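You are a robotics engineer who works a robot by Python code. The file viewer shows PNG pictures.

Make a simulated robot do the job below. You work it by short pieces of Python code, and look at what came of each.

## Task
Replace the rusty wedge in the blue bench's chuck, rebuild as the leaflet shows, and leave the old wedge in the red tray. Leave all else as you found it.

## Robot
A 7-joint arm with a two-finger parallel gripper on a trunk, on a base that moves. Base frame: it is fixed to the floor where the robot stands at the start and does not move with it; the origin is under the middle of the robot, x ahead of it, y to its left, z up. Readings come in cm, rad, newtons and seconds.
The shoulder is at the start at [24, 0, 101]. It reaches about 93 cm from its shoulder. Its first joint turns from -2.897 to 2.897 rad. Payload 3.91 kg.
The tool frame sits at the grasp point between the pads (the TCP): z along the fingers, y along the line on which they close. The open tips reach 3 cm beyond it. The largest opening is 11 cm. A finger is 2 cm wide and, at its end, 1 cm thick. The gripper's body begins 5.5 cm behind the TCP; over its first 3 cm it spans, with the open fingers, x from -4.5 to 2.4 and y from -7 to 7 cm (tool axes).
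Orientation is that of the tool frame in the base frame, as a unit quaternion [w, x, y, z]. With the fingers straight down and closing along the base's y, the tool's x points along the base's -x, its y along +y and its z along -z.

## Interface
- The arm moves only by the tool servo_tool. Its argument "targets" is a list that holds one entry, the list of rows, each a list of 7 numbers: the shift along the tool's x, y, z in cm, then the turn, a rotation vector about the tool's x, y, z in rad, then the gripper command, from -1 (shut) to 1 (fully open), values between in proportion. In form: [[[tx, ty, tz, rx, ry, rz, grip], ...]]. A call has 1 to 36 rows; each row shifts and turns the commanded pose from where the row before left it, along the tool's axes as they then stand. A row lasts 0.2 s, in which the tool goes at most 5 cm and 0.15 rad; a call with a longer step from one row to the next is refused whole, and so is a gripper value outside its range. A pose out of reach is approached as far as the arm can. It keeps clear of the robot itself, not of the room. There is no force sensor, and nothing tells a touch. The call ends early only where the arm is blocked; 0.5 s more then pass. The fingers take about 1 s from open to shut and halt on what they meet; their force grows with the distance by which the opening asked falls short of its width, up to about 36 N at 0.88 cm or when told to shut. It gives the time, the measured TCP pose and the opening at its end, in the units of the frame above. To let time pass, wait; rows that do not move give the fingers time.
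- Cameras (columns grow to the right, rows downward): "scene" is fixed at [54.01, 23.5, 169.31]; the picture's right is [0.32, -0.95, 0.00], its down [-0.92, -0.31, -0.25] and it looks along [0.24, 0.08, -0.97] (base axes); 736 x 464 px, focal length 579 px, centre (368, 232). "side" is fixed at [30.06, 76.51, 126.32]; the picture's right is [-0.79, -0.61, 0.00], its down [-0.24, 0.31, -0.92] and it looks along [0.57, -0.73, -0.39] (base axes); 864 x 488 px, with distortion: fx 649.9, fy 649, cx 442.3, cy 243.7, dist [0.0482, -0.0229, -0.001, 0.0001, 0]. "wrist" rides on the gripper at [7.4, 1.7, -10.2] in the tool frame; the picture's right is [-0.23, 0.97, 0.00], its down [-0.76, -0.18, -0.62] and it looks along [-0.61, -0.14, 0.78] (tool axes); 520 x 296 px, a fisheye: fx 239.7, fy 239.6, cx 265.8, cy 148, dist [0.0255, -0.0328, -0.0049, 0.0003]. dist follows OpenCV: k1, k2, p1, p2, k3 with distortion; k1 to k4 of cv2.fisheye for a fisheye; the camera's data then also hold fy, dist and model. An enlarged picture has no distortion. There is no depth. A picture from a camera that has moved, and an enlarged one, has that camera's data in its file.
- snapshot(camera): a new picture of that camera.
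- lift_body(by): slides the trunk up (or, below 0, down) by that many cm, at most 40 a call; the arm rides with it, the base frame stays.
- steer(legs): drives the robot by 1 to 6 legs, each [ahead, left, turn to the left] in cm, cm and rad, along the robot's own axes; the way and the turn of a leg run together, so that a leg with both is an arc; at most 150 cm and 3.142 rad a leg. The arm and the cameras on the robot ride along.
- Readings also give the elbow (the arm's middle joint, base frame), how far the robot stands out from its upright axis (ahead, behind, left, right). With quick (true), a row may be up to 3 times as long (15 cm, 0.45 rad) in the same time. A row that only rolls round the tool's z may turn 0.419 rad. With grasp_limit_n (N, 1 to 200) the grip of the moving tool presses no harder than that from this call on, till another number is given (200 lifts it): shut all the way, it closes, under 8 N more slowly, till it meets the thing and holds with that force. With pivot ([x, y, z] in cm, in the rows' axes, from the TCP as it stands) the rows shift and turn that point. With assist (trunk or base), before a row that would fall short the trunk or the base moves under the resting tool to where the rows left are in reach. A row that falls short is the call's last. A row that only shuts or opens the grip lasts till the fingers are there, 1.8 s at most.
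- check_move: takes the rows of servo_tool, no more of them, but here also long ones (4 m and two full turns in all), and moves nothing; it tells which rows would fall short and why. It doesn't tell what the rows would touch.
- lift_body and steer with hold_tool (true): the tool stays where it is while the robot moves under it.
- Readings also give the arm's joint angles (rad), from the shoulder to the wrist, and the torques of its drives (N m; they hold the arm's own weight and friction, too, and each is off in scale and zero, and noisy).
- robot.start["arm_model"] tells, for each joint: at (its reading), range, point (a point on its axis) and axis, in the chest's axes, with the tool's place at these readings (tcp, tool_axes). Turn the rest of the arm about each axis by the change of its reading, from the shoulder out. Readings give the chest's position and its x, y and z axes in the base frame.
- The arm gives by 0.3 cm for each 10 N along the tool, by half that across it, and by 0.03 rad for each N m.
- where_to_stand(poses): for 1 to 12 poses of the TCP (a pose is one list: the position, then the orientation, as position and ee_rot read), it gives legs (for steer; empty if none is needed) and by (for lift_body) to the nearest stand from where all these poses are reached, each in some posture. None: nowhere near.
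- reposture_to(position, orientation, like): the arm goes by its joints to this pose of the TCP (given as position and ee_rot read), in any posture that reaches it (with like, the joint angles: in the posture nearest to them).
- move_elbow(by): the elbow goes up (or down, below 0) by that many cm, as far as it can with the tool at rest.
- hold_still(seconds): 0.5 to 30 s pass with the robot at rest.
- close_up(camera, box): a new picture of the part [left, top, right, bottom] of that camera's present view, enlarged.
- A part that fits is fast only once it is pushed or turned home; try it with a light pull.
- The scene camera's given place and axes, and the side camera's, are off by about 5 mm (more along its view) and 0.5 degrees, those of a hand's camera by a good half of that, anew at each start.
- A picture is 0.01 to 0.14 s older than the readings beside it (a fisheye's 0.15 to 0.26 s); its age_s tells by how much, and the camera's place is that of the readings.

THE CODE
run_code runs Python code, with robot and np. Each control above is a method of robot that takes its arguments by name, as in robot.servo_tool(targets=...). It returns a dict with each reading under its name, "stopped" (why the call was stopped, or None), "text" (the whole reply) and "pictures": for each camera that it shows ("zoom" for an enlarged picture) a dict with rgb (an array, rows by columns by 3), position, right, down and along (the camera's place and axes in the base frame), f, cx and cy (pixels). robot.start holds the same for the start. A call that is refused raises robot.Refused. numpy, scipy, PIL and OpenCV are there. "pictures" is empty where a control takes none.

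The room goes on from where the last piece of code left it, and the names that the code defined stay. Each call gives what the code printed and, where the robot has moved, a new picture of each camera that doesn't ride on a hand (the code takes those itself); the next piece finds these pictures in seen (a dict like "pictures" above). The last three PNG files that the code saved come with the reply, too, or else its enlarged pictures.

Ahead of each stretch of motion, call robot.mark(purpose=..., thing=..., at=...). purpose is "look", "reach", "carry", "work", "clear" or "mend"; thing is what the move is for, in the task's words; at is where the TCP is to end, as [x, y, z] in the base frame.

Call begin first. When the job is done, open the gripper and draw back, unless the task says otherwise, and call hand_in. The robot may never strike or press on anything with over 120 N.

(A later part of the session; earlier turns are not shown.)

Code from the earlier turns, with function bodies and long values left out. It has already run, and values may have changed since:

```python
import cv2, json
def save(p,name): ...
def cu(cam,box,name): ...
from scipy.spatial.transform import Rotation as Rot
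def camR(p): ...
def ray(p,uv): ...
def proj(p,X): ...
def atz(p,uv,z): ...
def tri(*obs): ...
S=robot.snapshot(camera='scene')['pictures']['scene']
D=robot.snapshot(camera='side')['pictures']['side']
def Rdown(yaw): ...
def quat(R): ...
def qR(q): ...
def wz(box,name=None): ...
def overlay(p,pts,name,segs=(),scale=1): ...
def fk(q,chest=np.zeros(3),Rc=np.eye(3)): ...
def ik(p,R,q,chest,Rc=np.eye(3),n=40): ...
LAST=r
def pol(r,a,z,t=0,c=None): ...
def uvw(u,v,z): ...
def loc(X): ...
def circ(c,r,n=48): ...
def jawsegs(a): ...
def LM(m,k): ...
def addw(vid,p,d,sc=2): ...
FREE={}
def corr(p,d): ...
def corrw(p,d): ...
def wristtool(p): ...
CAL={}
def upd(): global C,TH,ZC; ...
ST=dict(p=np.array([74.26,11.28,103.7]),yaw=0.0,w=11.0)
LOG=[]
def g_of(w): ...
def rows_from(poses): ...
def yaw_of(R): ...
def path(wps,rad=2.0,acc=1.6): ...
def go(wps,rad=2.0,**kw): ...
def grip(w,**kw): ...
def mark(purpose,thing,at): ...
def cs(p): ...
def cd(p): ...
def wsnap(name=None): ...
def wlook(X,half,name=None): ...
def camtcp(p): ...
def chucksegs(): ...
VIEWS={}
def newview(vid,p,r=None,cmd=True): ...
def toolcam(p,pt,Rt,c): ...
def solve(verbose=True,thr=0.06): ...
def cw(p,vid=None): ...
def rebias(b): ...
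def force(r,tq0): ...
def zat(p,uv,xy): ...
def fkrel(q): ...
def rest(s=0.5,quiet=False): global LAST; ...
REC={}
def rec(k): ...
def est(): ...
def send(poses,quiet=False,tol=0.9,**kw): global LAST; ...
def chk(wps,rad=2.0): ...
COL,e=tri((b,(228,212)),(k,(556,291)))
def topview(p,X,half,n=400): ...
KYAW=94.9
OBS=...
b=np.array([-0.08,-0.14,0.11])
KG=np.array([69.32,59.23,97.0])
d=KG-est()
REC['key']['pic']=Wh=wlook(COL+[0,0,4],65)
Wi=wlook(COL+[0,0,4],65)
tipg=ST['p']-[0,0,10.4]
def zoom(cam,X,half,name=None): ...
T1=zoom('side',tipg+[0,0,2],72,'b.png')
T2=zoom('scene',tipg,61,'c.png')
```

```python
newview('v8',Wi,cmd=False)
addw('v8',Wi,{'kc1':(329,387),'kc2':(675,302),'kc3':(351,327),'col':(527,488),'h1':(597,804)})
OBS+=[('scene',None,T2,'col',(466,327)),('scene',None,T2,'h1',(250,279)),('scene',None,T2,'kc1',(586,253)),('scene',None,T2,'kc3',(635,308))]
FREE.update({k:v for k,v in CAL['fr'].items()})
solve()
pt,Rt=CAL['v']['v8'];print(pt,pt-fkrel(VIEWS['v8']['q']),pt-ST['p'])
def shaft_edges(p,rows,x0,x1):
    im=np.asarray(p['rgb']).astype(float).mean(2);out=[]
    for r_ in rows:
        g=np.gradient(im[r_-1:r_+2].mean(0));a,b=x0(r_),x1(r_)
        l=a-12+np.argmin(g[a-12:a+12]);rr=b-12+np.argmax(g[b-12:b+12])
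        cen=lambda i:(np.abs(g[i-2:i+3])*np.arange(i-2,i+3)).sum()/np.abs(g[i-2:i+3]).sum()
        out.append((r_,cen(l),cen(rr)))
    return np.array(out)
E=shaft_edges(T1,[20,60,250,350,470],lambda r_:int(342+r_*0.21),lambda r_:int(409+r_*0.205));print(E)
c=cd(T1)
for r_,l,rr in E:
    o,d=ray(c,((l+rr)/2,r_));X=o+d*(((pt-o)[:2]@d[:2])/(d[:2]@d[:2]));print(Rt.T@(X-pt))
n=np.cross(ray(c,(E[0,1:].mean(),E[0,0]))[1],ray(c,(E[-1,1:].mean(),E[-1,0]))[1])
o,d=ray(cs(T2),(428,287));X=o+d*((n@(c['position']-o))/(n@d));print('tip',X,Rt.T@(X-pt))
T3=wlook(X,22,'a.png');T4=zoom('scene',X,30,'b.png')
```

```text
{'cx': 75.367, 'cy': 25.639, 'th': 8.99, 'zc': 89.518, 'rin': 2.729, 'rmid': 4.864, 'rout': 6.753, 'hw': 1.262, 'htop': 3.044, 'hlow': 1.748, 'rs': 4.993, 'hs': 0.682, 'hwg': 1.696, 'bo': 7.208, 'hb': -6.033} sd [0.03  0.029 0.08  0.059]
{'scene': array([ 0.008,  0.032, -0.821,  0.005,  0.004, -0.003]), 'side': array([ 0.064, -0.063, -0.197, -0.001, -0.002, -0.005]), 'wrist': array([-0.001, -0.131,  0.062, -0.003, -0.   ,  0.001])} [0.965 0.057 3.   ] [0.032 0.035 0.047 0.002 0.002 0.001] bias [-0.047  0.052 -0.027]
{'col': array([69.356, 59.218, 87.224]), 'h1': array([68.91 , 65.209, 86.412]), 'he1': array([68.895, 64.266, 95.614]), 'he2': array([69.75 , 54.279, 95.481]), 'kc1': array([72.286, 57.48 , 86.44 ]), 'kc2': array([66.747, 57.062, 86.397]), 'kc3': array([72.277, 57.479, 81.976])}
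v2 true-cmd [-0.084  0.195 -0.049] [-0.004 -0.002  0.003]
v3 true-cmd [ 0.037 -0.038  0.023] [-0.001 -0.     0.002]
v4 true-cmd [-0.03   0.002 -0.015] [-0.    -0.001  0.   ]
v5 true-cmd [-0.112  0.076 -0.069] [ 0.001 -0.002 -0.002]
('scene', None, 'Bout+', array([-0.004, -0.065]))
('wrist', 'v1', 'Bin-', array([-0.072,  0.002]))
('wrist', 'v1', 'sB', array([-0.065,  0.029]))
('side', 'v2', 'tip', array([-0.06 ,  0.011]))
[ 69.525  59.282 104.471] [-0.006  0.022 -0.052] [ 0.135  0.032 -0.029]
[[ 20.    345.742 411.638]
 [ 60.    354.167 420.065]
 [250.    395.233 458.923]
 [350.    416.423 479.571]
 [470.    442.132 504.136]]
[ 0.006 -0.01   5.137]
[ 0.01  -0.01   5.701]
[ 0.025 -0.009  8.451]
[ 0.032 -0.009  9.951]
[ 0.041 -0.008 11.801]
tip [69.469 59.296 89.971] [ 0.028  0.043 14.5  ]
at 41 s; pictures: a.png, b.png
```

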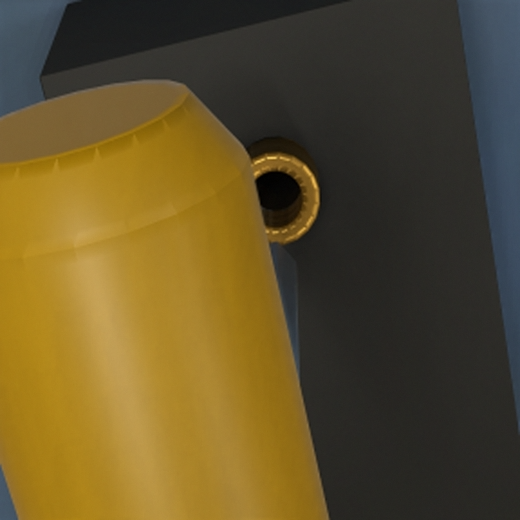

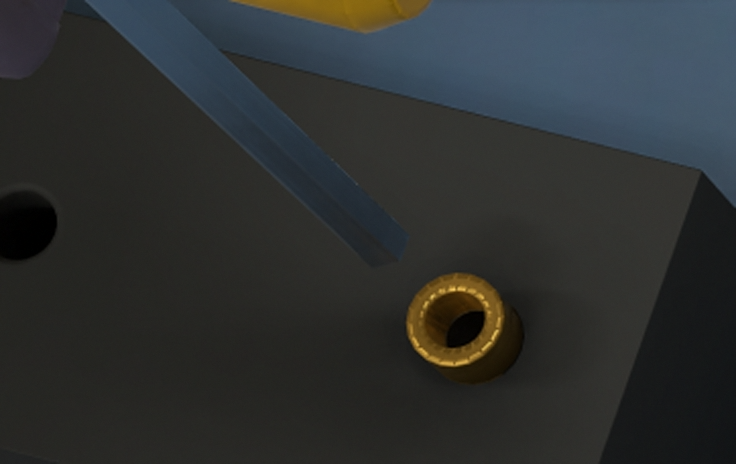

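```python
TIP=np.array([0.04,0.03,14.5])
FKO=np.array([-0.01,0.06,0.1])
m=CAL['m'];SC={k:LM(m,k) for k in('sL','sR','sB')};print(SC)
def tcp_for(tip,yaw): return np.array(tip)-Rdown(np.radians(yaw))@TIP
h=tcp_for(SC['sL']+[0,0,0.6],39)
mark('reach','left cover screw with the hex key',h)
go([(ST['p']+[0.3,-3,2.5],90,None,3),(h+[0,0,2],39,None,4.5),(h,None,None,1.2)],rad=2.5);rest()
def keysegs(pt,Rt,z0=0,z1=2.5):
    v=[np.array([0.346*np.cos(a),0.346*np.sin(a),0])+TIP for a in np.radians(np.arange(30,391,60))]
    return [np.array([pt+Rt@(x-[0,0,z0]) for x in v])]+[np.array([pt+Rt@(x-[0,0,z0]),pt+Rt@(x-[0,0,z1])]) for x in v[:6]]
def screwsegs(): return [circ(SC[k],r_) for k in SC for r_ in(0.65,0.37)]
def poseest():
    w=wsnap();pc,Rc=camtcp(w);pt=(pc+np.array(LAST['position']))/2;f=est();pt[:2]=0.25*pt[:2]+0.75*f[:2]
    return pt,Rot.from_matrix([Rc,qR(LAST['ee_rot'])]).mean().as_matrix()
pt,Rt=poseest();print(pt+Rt@TIP-SC['sL'])
Wj=wlook(pol(1,120,ZC),55);overlay(toolcam(Wj,pt,Rt,CAL['c']['wrist']),[],'a.png',screwsegs()+[circ(pol(0,0,ZC+1.45),2.15)]+keysegs(pt,Rt)[:1],2)
Tj=zoom('side',SC['sL']+[0,0,0.7],40,'b.png');overlay(cd(Tj),[],'c.png',screwsegs()+keysegs(pt,Rt))
```

```text
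{'sL': array([72.225, 29.52 , 90.2  ]), 'sR': array([73.577, 20.977, 90.2  ]), 'sB': array([80.299, 26.419, 90.2  ])}
t 43.6 cmd [ 72.275  29.522 105.3  ] 39.0 err [0.085 0.048 0.1  ] [-0.004 -0.001  0.   ] fk [0.055 0.144 0.148] w 1.77 q [-1.772, 1.92, 1.056, 2.046, 1.005, 1.824, 2.019] tq [-0.87, 12.38, -8.37, -4.12, 0.02, -0.03, 0.01] elb [40.04, 41.64, 114.94]
rest t 44.1 err [0.095 0.048 0.07 ] [-0.004 -0.001  0.   ] w 1.77 q [-1.772, 1.92, 1.058, 2.047, 1.007, 1.822, 2.019] tq [-0.69, 12.25, -8.19, -4.17, -0.01, -0.06, 0.01]
[0.114 0.097 0.691]
at 44 s; pictures: scene, side, a.png, b.png, c.png
```

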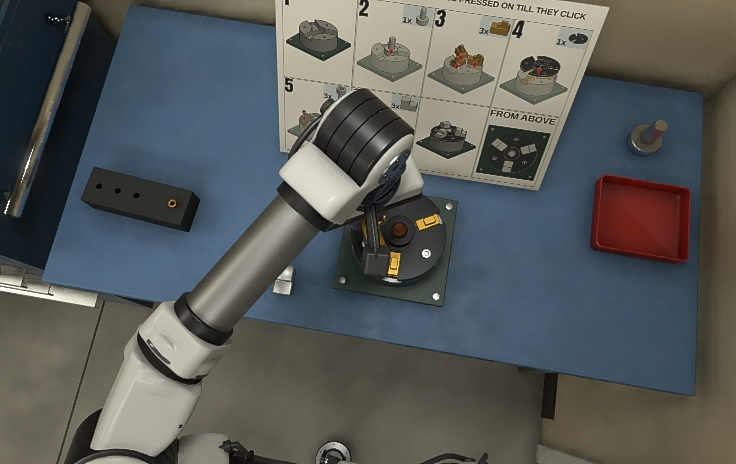

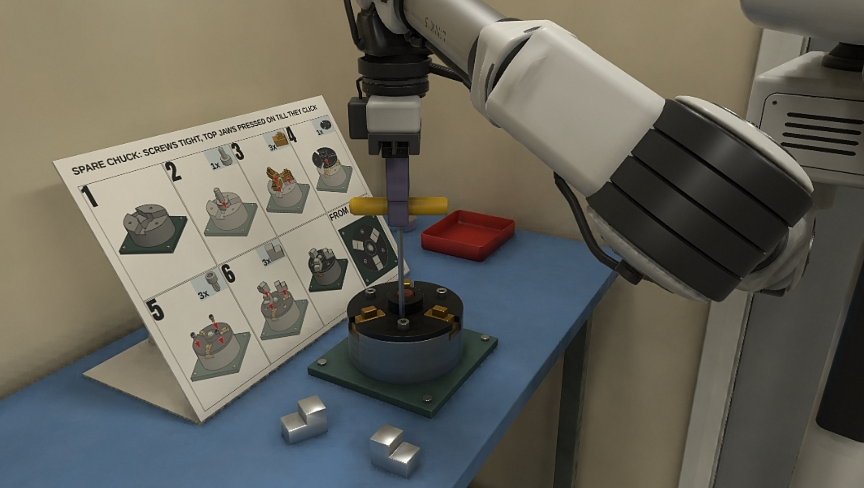

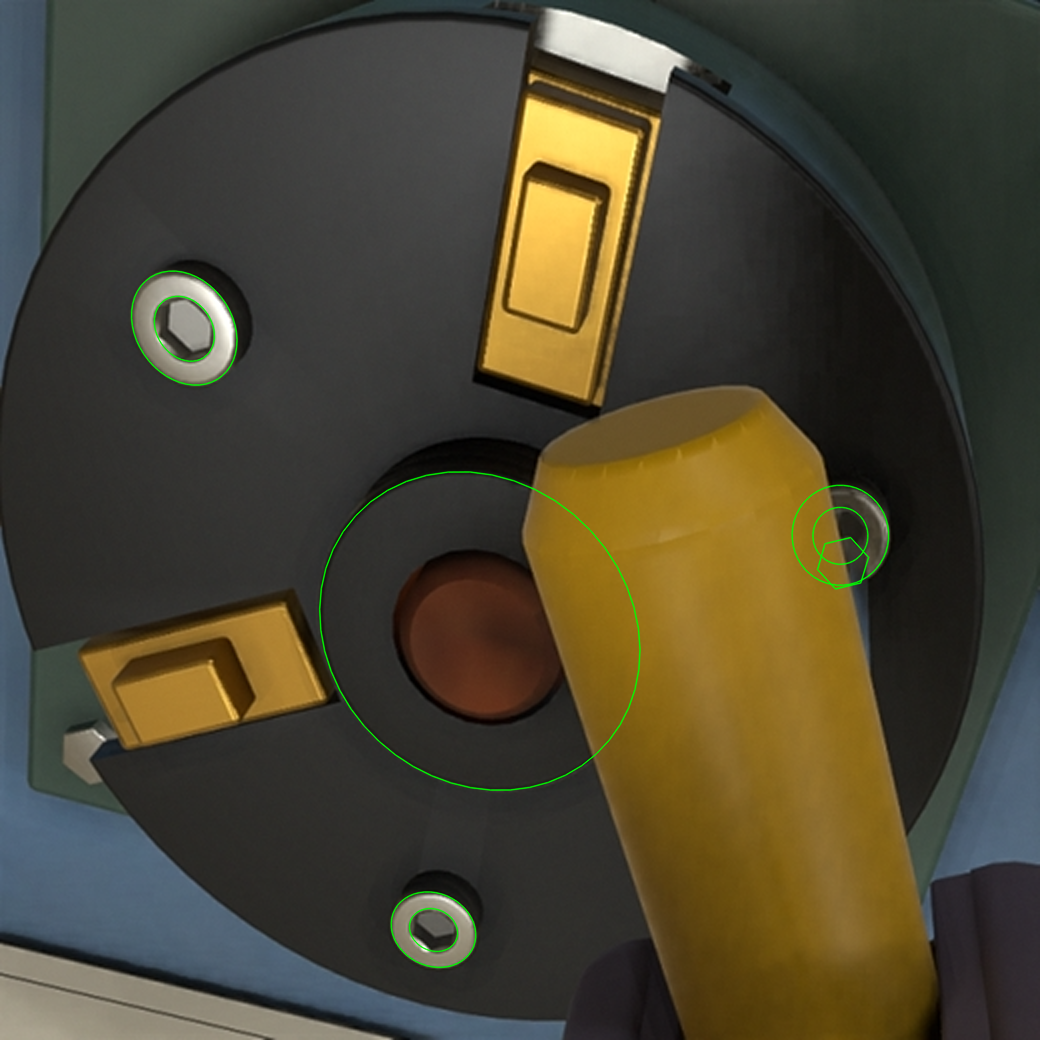

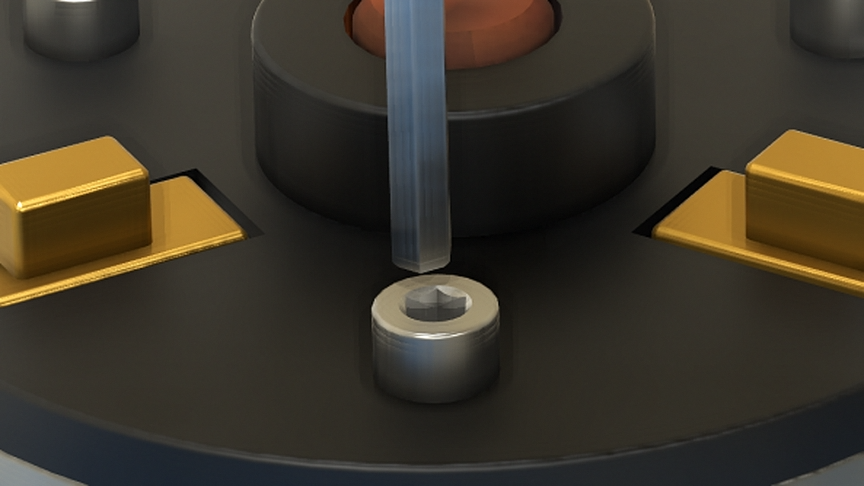

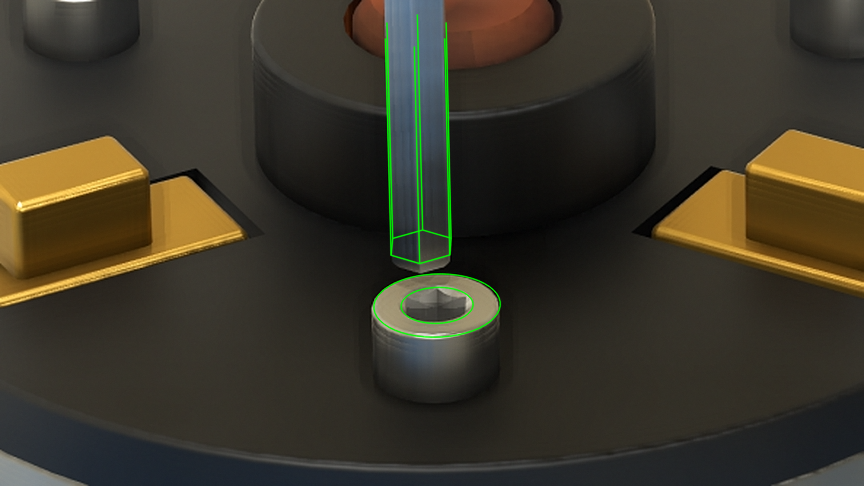

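```python
TIP=np.array([0.04,0.03,14.6])
def tipest():
    pt,Rt=poseest();return pt+Rt@TIP
d=SC['sL']+[0,0,0.12]-tipest();print(d)
send([(ST['p']+d*[1,1,0.5],39,0),(ST['p']+d,39,0)])
d=SC['sL']-tipest();print(d)
Tj=zoom('side',SC['sL']+[0,0,0.7],40,'b.png')
```

```text
[-0.114 -0.097 -0.471]
t 44.8 cmd [ 72.161  29.425 104.829] 39 err [0.159 0.225 0.051] [-0.002 -0.001  0.   ] fk [0.146 0.059 0.099] w 1.77 q [-1.773, 1.913, 1.061, 2.061, 1.012, 1.815, 2.012] tq [-0.67, 12.09, -8.19, -3.95, 0.05, -0.15, 0.0] elb [39.89, 41.84, 114.65]
[-0.064  0.044 -0.046]
at 45 s; pictures: scene, side, b.png
```

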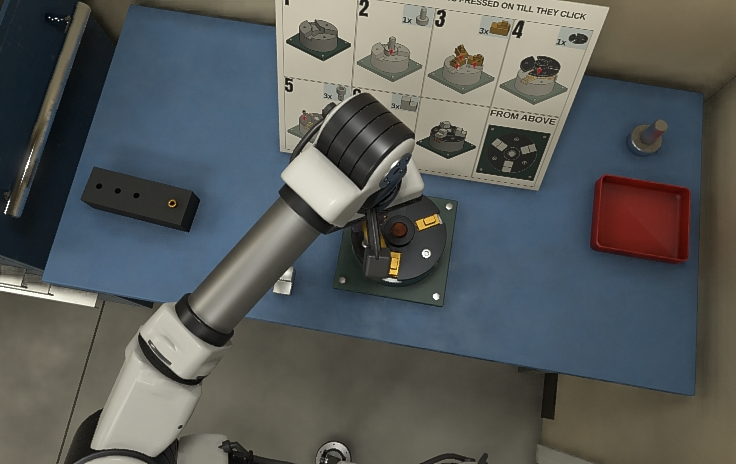

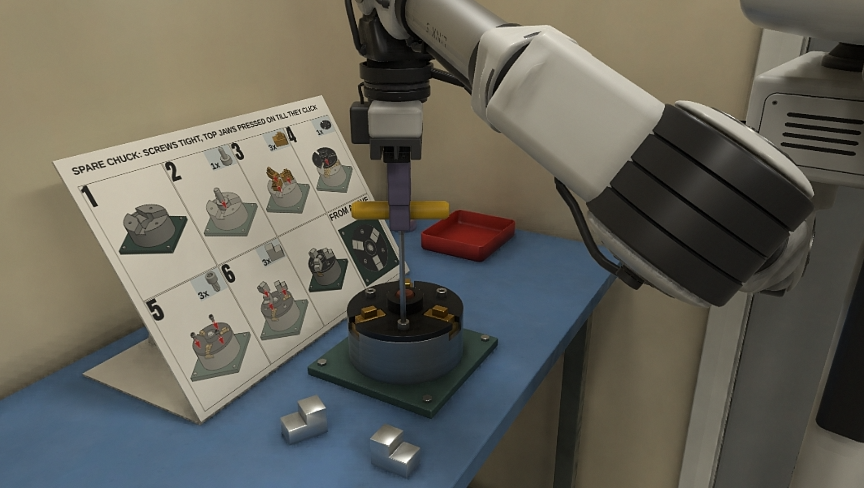

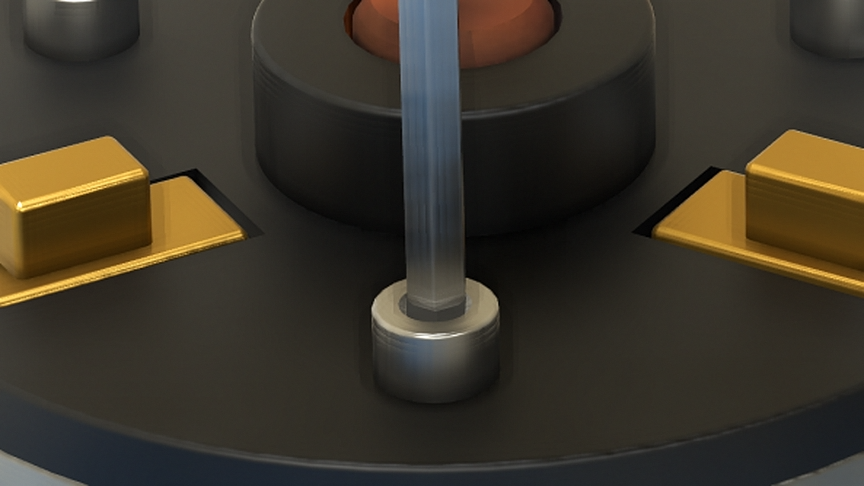

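```python
mark('work','left cover screw with the hex key',ST['p']-[0,0,0.5])
p=ST['p']+[-0.03,0.025,0]
send([(p-[0,0,0.2],39,0),(p-[0,0,0.4],39,0),(p-[0,0,0.55],39,0)])
print(SC['sL']-tipest())
Tj=zoom('side',SC['sL']+[0,0,0.7],40,'b.png')
```

```text
t 45.7 cmd [ 72.131  29.45  104.279] 39 err [0.149 0.07  0.261] [ 0.003 -0.008  0.   ] fk [0.153 0.115 0.47 ] w 1.77 q [-1.775, 1.911, 1.063, 2.066, 1.019, 1.813, 2.011] tq [-0.21, 11.19, -4.33, -2.3, -0.17, 0.23, -0.03] elb [39.84, 41.7, 114.35]
[-0.102 -0.069  0.11 ]
at 46 s; pictures: scene, side, b.png
```

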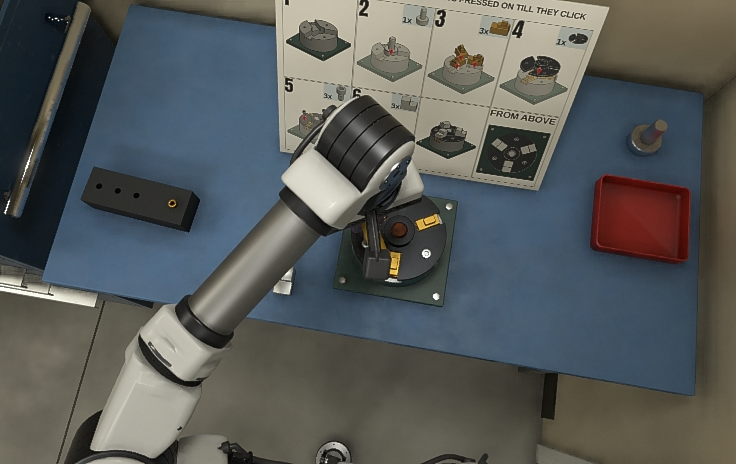

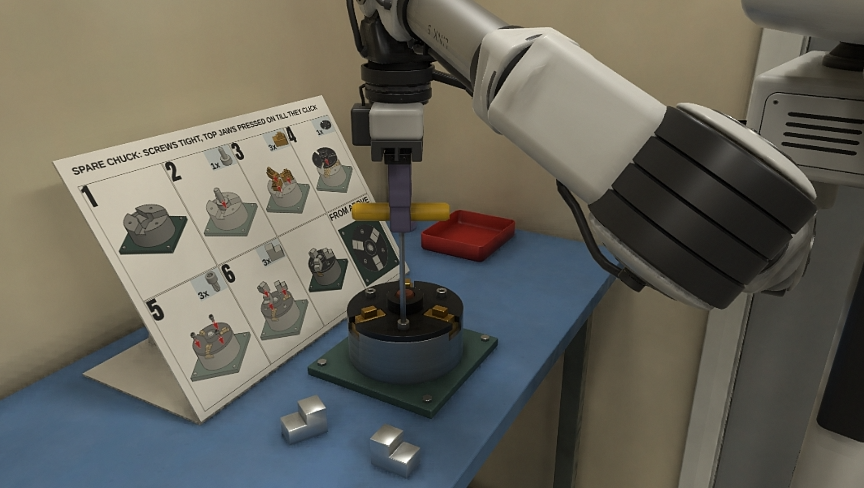

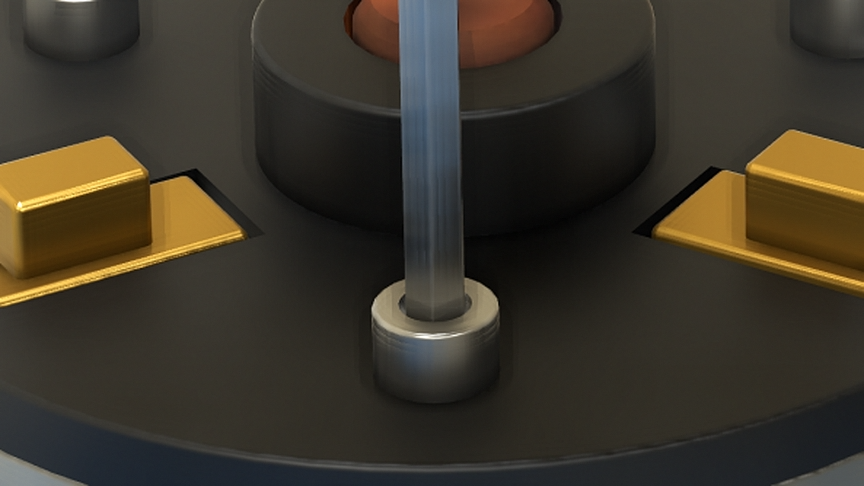

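```python
def force(tq0,off=np.zeros(3),r=None):
    r=r or LAST
    q=np.array(r['joint angles']);pp,RR,pts,axs=fk(q);pp=pp+RR@off
    J=np.vstack([np.cross(axs,pp-pts).T/100,axs.T])
    w=1/np.array([.4,.5,.4,.3,.04,.04,.03])
    F=np.linalg.lstsq((J.T[:,[0,1,2,5]])*w[:,None],(np.array(r['joint torques'])-tq0)*w,rcond=None)[0]
    return -F   # force on the tool from outside
tq0=np.mean([l[7] for l in LOG[-4:-1]],0);print(tq0,force(tq0,TIP))
Wk=wlook(SC['sL'],22,'a.png')
Tk=zoom('side',SC['sL'],16,'b.png')
print(LAST['text'])
```

```text
[-0.743 12.24  -8.25  -4.08   0.02  -0.08   0.007] [ 0.982  0.136 10.756 -0.036]
time: 45.7
position: [72.28, 29.52, 104.54]
ee_rot: [0.004, -0.334, 0.943, 0.0]
gripper_width: 1.77
joint angles: [-1.775, 1.911, 1.063, 2.066, 1.019, 1.813, 2.011]
joint torques: [-0.21, 11.19, -4.33, -2.3, -0.17, 0.23, -0.03]
elbow: [39.84, 41.7, 114.35]
joints allow a turn about the tool's z of: [1.047, -0.175]
trunk travel left (down, up): [-52.5, 15.7]
robot x, y, heading: [19.92, 8.71, -0.002]
stands out: [58.0, 34.0, 40.8, 34.0]
chest position: [33.6, 8.39, 100.9]
chest axes: [[1.0, 0.0017, 0.0006], [-0.0017, 1.0, 0.0002], [-0.0006, -0.0002, 1.0]]
at 46 s; pictures: a.png, b.png
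```

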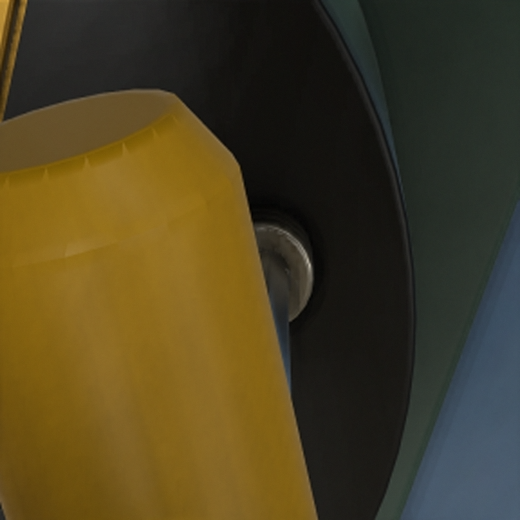

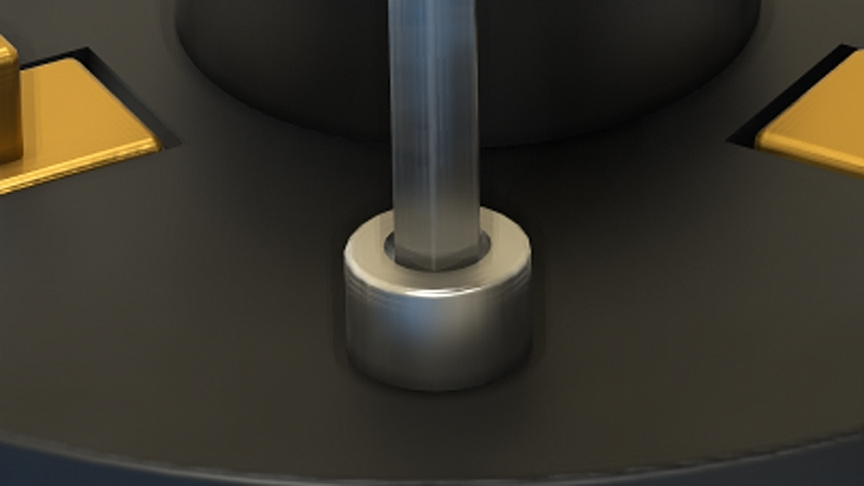

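```python
p=ST['p']+[0.02,-0.02,0.05]
send([(p,42,0),(p,45,0),(p,41,0),(p,36,0),(p,34,0),(p,39,0)])
print(force(tq0,TIP),SC['sL']-tipest())
Tk=zoom('side',SC['sL'],16,'b.png')
```

```text
t 47.3 cmd [ 72.151  29.43  104.329] 39 err [0.149 0.06  0.211] [ 0.004 -0.005  0.   ] fk [0.116 0.101 0.324] w 1.77 q [-1.775, 1.911, 1.065, 2.068, 1.019, 1.812, 2.012] tq [-0.77, 10.61, -5.74, -2.76, 0.03, -0.15, -0.03] elb [40.12, 42.21, 114.72]
[-0.21   0.075  8.393 -0.038] [-0.068 -0.057  0.111]
at 47 s; pictures: scene, side, b.png
```

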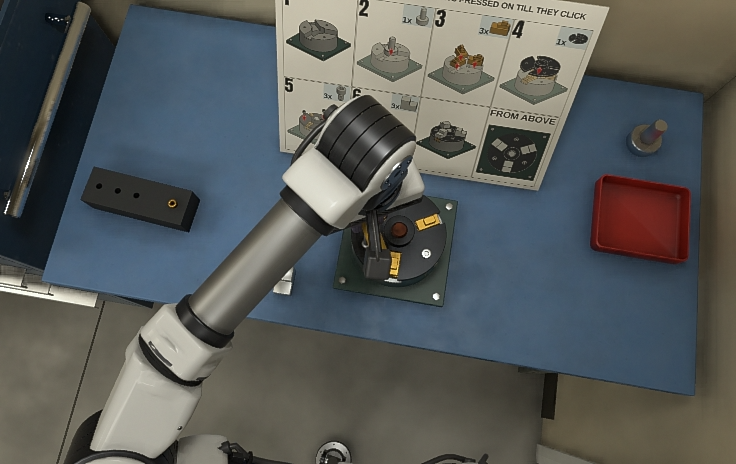

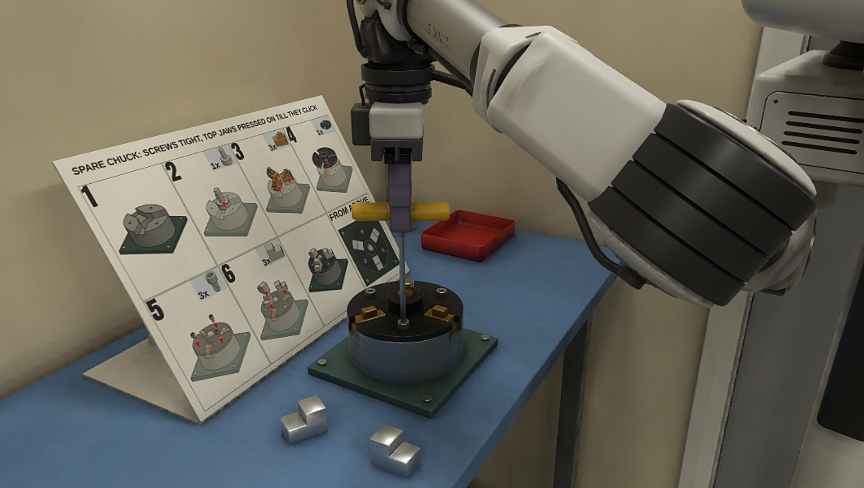

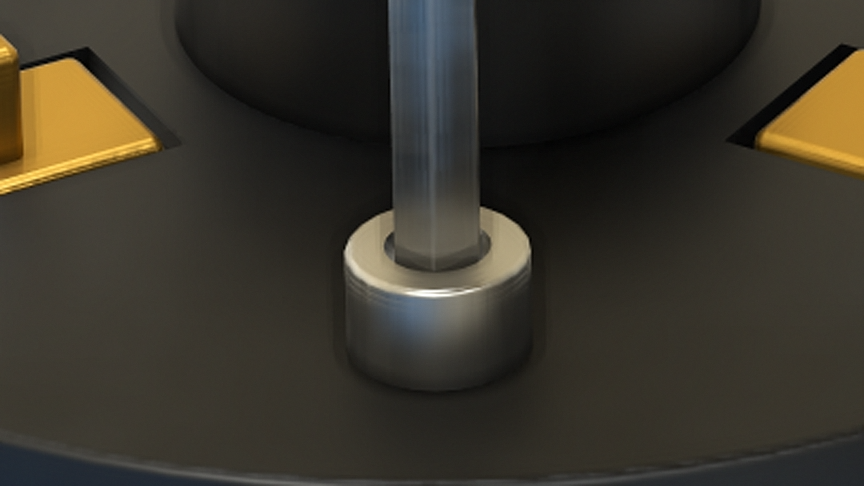

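```python
Wk=wlook(SC['sL'],22)
def crop(p,X,half,sc,gam=0.55):
    uv=proj(p,X)[0];q=dict(p);x0,y0=int(uv[0]-half),int(uv[1]-half)
    M=np.array([[sc,0,-x0*sc+(sc-1)/2],[0,sc,-y0*sc+(sc-1)/2]],float)
    im=cv2.warpAffine(np.asarray(p['rgb']).astype(np.uint8),M,(2*half*sc,2*half*sc),flags=cv2.INTER_CUBIC).astype(float)
    im=(im/np.percentile(im,99.5)).clip(0,1)**gam*255
    q['rgb']=im;q['f']=p['f']*sc;q['cx']=p['cx']*sc+M[0,2];q['cy']=p['cy']*sc+M[1,2];return q
pt,Rt=poseest();c=toolcam(Wk,pt,Rt,CAL['c']['wrist'])
q=crop(c,SC['sL'],80,6);save(q,'a.png');overlay(q,[],'b.png',screwsegs()+keysegs(pt,Rt,0.1))
c2=crop(cd(Tk),SC['sL'],110,4,1.0);overlay(c2,[],'c.png',screwsegs()+keysegs(pt,Rt,0.1))
print(q['f']/np.linalg.norm(q['position']-SC['sL']))
```

```text
452.1426224159867
at 47 s; pictures: a.png, b.png, c.png
```

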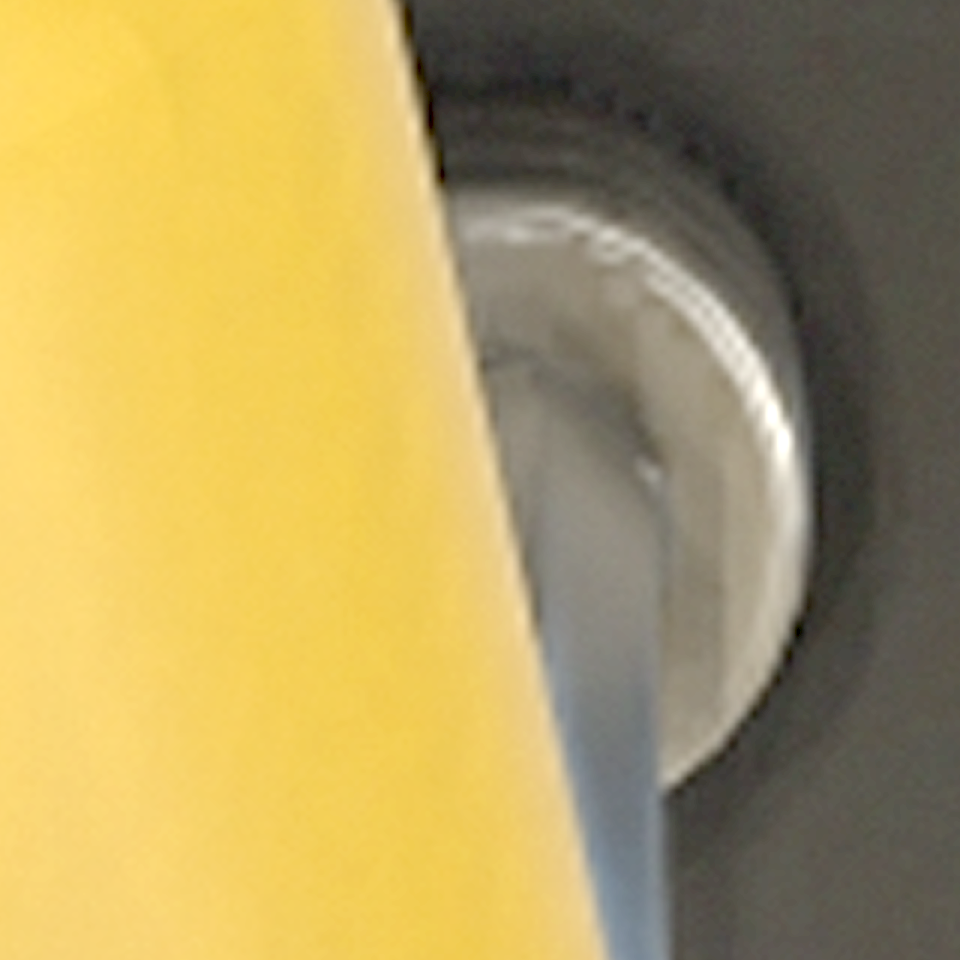

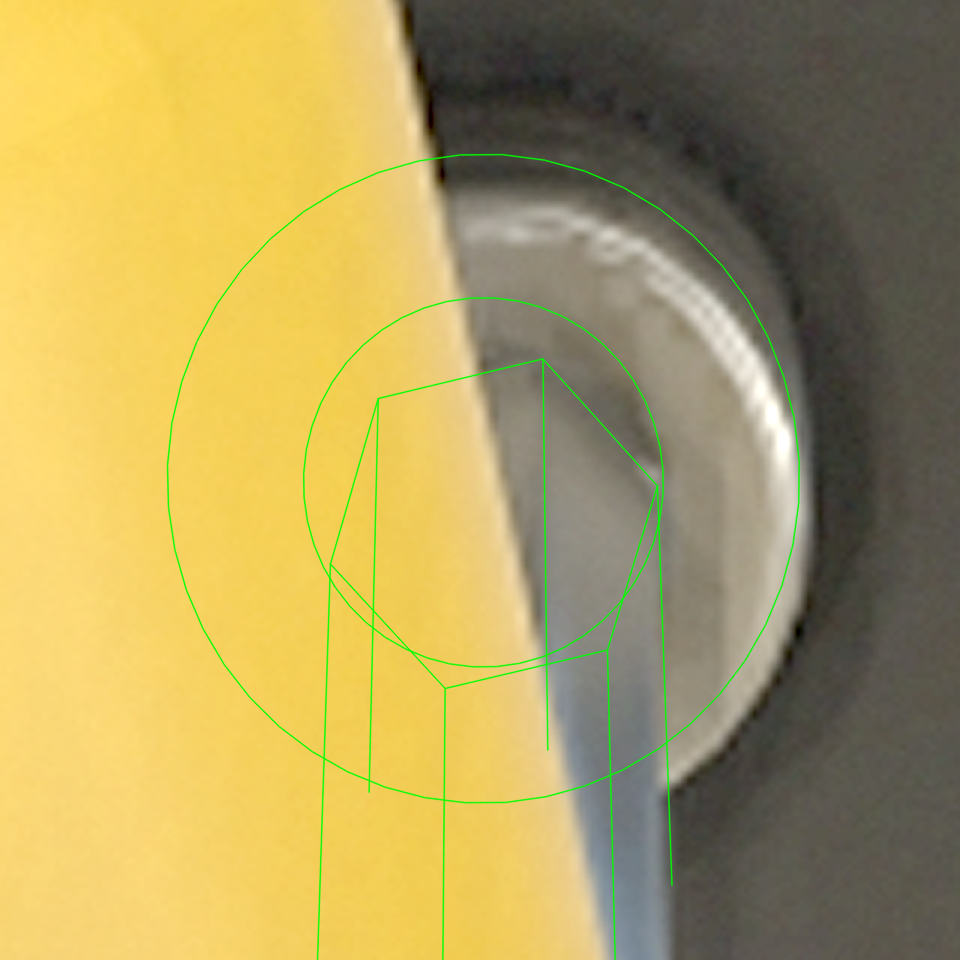

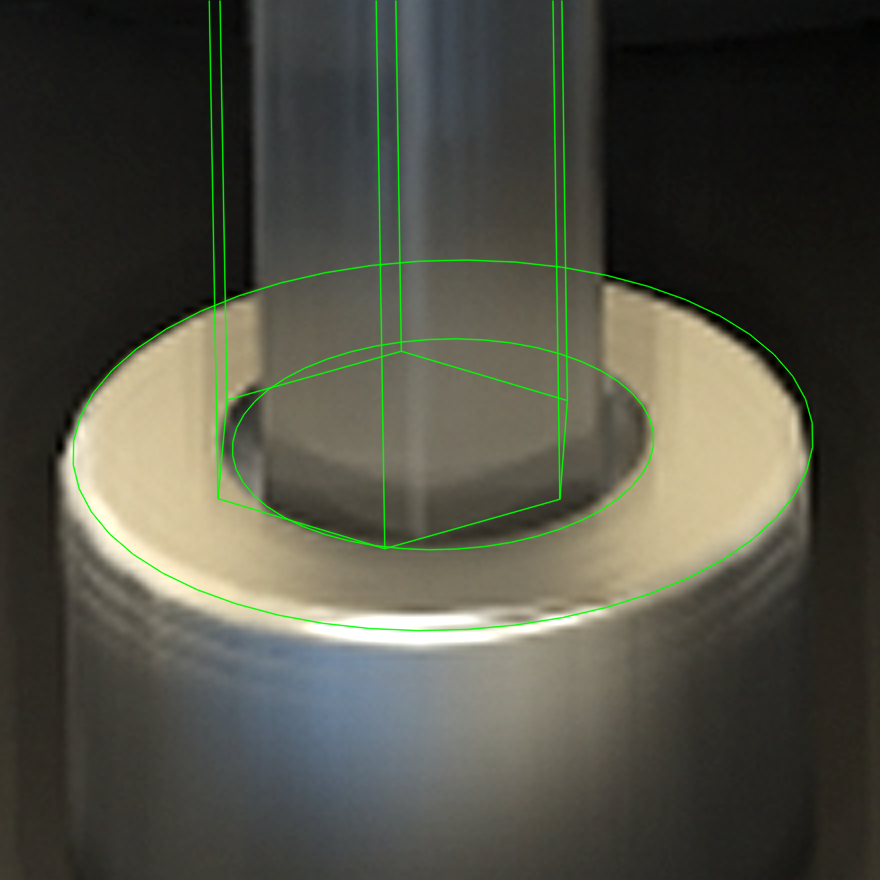

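```python
H0=zoom('side',ST['p']-[0,0,1.5],60)
p=ST['p']
send([(p,43,0),(p,47,0),(p,51,0)])
print(force(tq0,TIP),SC['sL']-tipest())
Tk=zoom('side',SC['sL'],16,'b.png')
```

```text
t 48.3 cmd [ 72.151  29.43  104.329] 51 err [ 0.049 -0.03   0.341] [ 0.006  0.001 -0.003] fk [0.166 0.098 0.298] w 1.77 q [-1.792, 1.951, 1.086, 2.066, 1.0, 1.78, 1.824] tq [-1.1, 11.25, -5.41, -2.88, -0.31, -0.04, 0.01] elb [39.2, 41.08, 115.89]
[ 0.527  0.767  7.607 -0.003] [-0.027 -0.072  0.112]
at 48 s; pictures: scene, side, b.png
```

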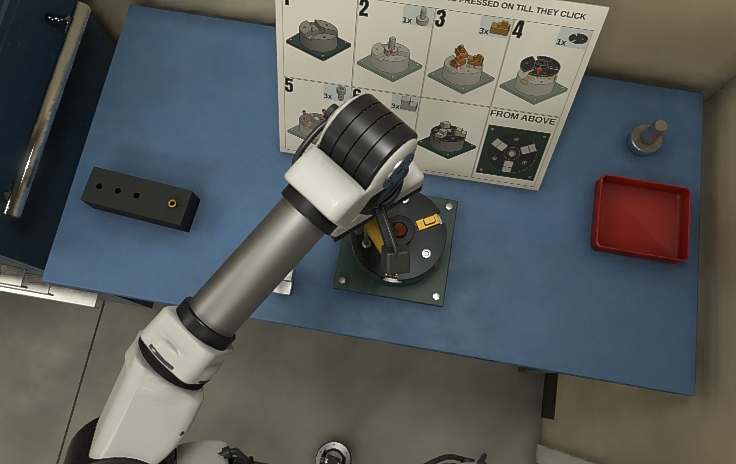

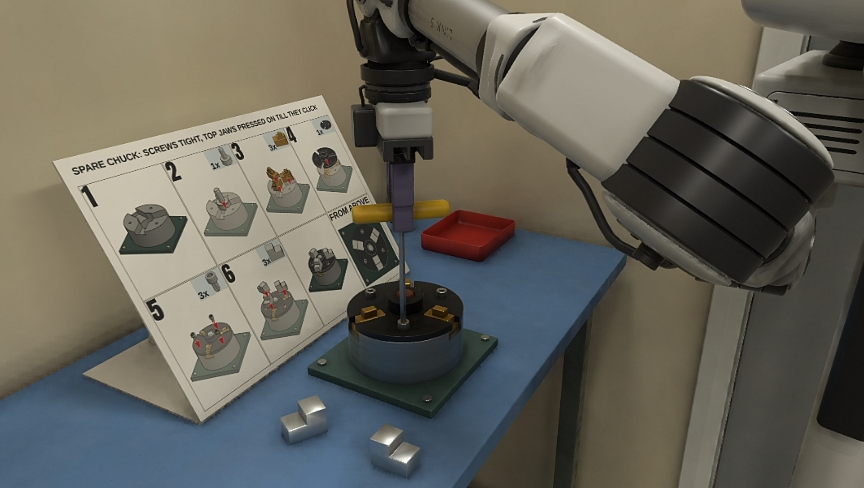

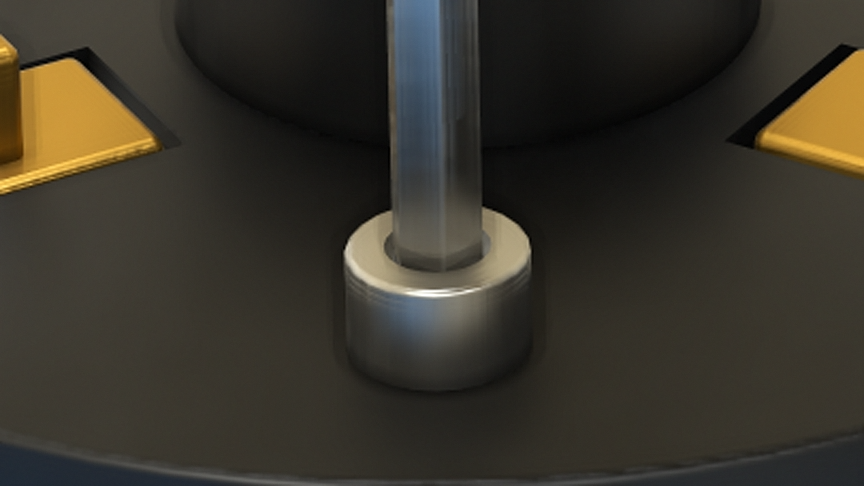

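```python
p=ST['p']
for y in (63,75,87,99):
    send([(p,y-8,0),(p,y-4,0),(p,y,0)])
    F=force(tq0,TIP);print(F,SC['sL']-tipest())
    if F[2]<4 or abs(F[3])>0.12: break
Tk=zoom('side',SC['sL'],16,'b.png')
```

```text
t 49.3 cmd [ 72.151  29.43  104.329] 63 err [ 0.059  0.07  -0.079] [0.    0.    0.002] fk [ 0.157  0.115 -0.09 ] w 1.77 q [-1.792, 1.939, 1.089, 2.073, 1.007, 1.777, 1.609] tq [-0.97, 11.42, -8.18, -3.42, -0.38, -0.16, 0.03] elb [39.45, 41.07, 115.74]
[0.283 1.138 1.368 0.023] [-0.025 -0.016  0.483]
at 49 s; pictures: scene, side, b.png
```

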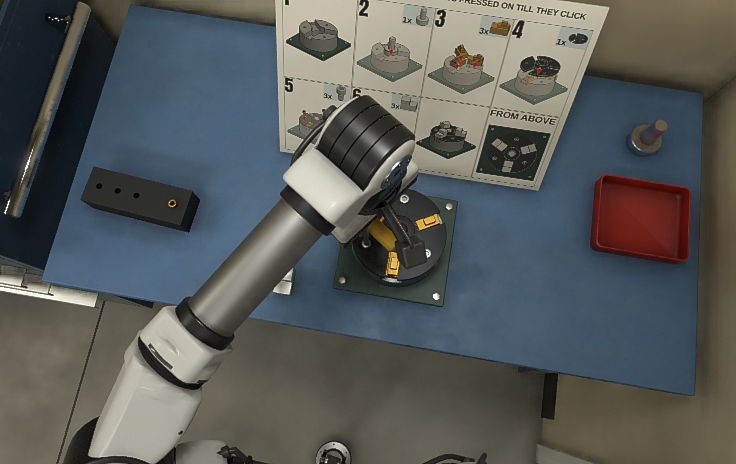

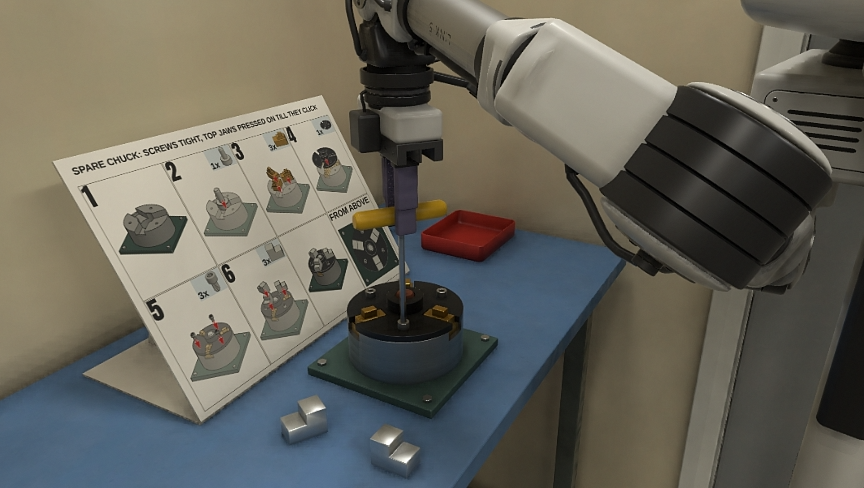

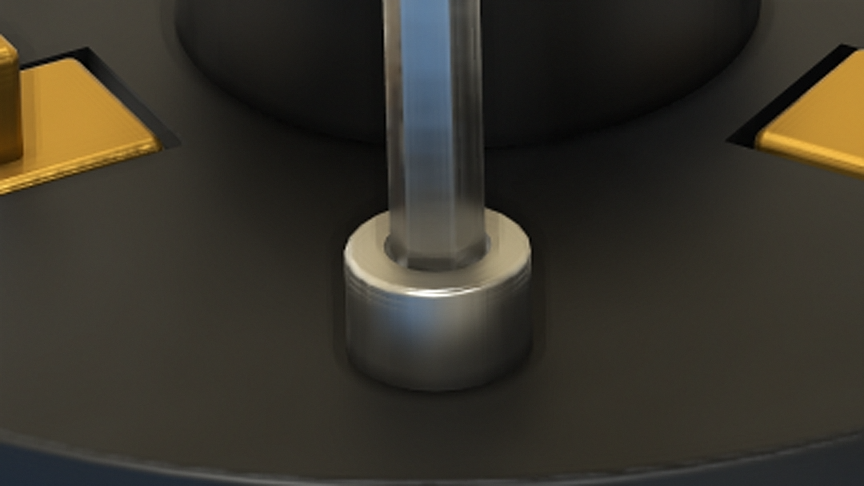

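```python
p=ST['p']+[0,0.04,0]
for y in (81,99,123):
    y0=ST['yaw'];n=int(round((y-y0)/6))
    send([(p,y0+(y-y0)*(i+1)/n,0) for i in range(n)])
    F=force(tq0,TIP);print(F,SC['sL']-tipest())
Tk=zoom('side',SC['sL'],16,'b.png')
Wk=wlook(ST['p']-[0,0,8],65,'a.png')
```

```text
t 50.3 cmd [ 72.151  29.47  104.329] 81.0 err [ 0.019  0.03  -0.079] [ 0.004 -0.005  0.001] fk [ 0.081  0.112 -0.07 ] w 1.77 q [-1.798, 1.943, 1.089, 2.075, 1.005, 1.772, 1.3] tq [-0.92, 12.41, -7.83, -4.54, 0.14, -0.12, -0.1] elb [39.12, 41.1, 115.44]
[-0.225 -0.224  0.101 -0.11 ] [-0.013 -0.054  0.46 ]
t 51.3 cmd [ 72.151  29.47  104.329] 99.0 err [ 0.009  0.08  -0.079] [-0.003 -0.     0.004] fk [0.102 0.149 0.073] w 1.77 q [-1.801, 1.951, 1.091, 2.07, 0.998, 1.768, 0.991] tq [-1.51, 11.55, -7.84, -4.57, 0.19, 0.11, 0.02] elb [39.34, 41.37, 115.67]
[ 0.287 -0.697  0.11   0.007] [ 0.022 -0.019  0.472]
t 52.4 cmd [ 72.151  29.47  104.329] 123.0 err [ 0.059  0.04  -0.069] [ 0.002 -0.001 -0.001] fk [0.103 0.135 0.105] w 1.77 q [-1.798, 1.955, 1.093, 2.068, 0.997, 1.772, 0.574] tq [-1.17, 11.34, -8.25, -3.95, 0.06, -0.17, 0.03] elb [39.33, 41.18, 116.04]
[-0.279 -0.018  0.941  0.021] [-0.007 -0.046  0.476]
at 52 s; pictures: scene, side, b.png, a.png
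```

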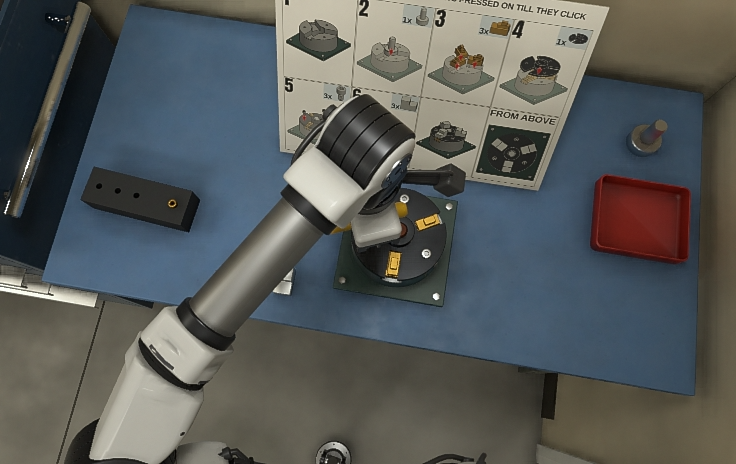

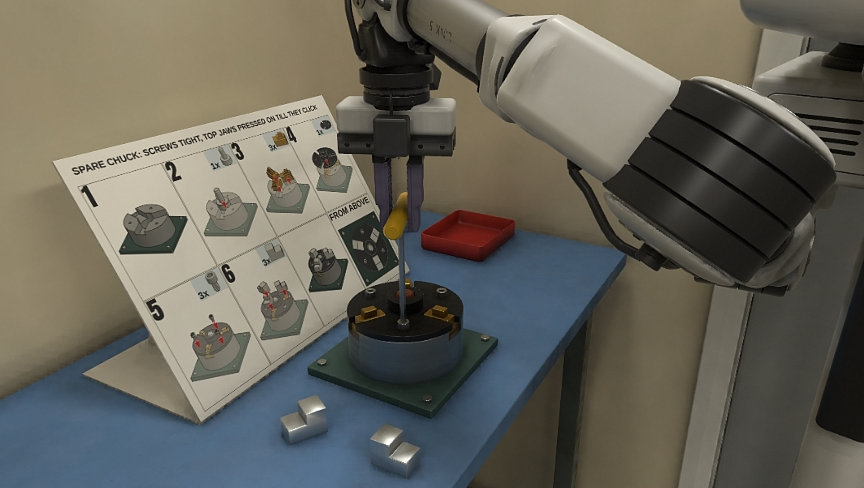

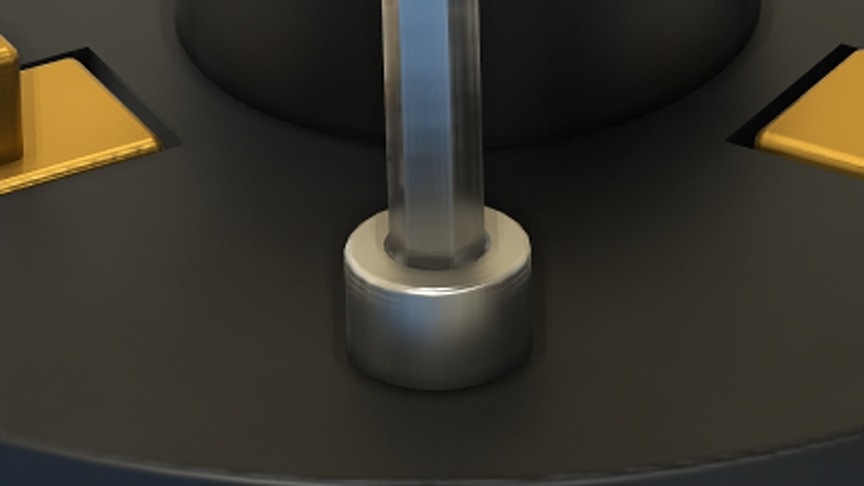

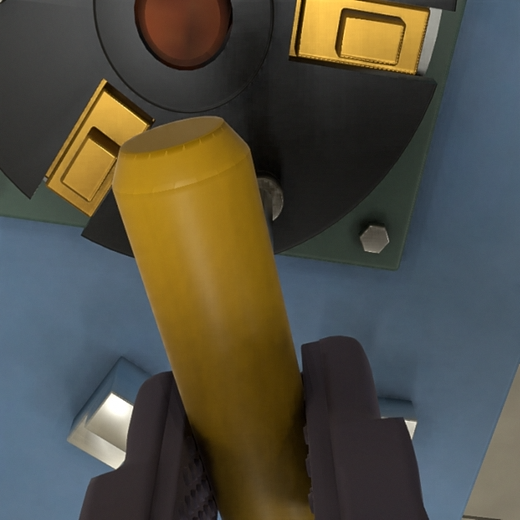

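```python
def roll(y1,vmax=21.0,**kw):
    y0=ST['yaw'];D_=abs(y1-y0);n=max(2,int(np.ceil(D_/vmax+1)))
    while True:
        w=np.minimum(np.minimum(np.arange(1,n+1),np.arange(n,0,-1))*0.5,1.0);st=w/w.sum()*D_
        if st.max()<=vmax:break
        n+=1
    return [(ST['p'].copy(),y0+np.sign(y1-y0)*s,ST['w']) for s in np.cumsum(st)]
REF={'sL':Tk}
def headrise(k,name='b.png'):
    p=zoom('side',SC[k],16,name);return p
send(roll(320))
print(force(tq0,TIP),SC['sL']-tipest())
Tk2=headrise('sL')
```

```text
t 55.1 cmd [ 72.151  29.47  104.329] 320.0 err [0.149 0.08  0.031] [ 0.001 -0.004  0.005] fk [ 0.152 -0.038  0.041] w 1.77 q [-1.794, 1.944, 1.087, 2.073, 1.002, 1.773, -2.878] tq [-0.24, 11.83, -7.24, -3.93, -0.06, -0.37, 0.06] elb [39.2, 41.44, 115.62]
[-0.681  0.521  2.699  0.051] [-0.119  0.002  0.427]
at 55 s; pictures: scene, side, b.png
```

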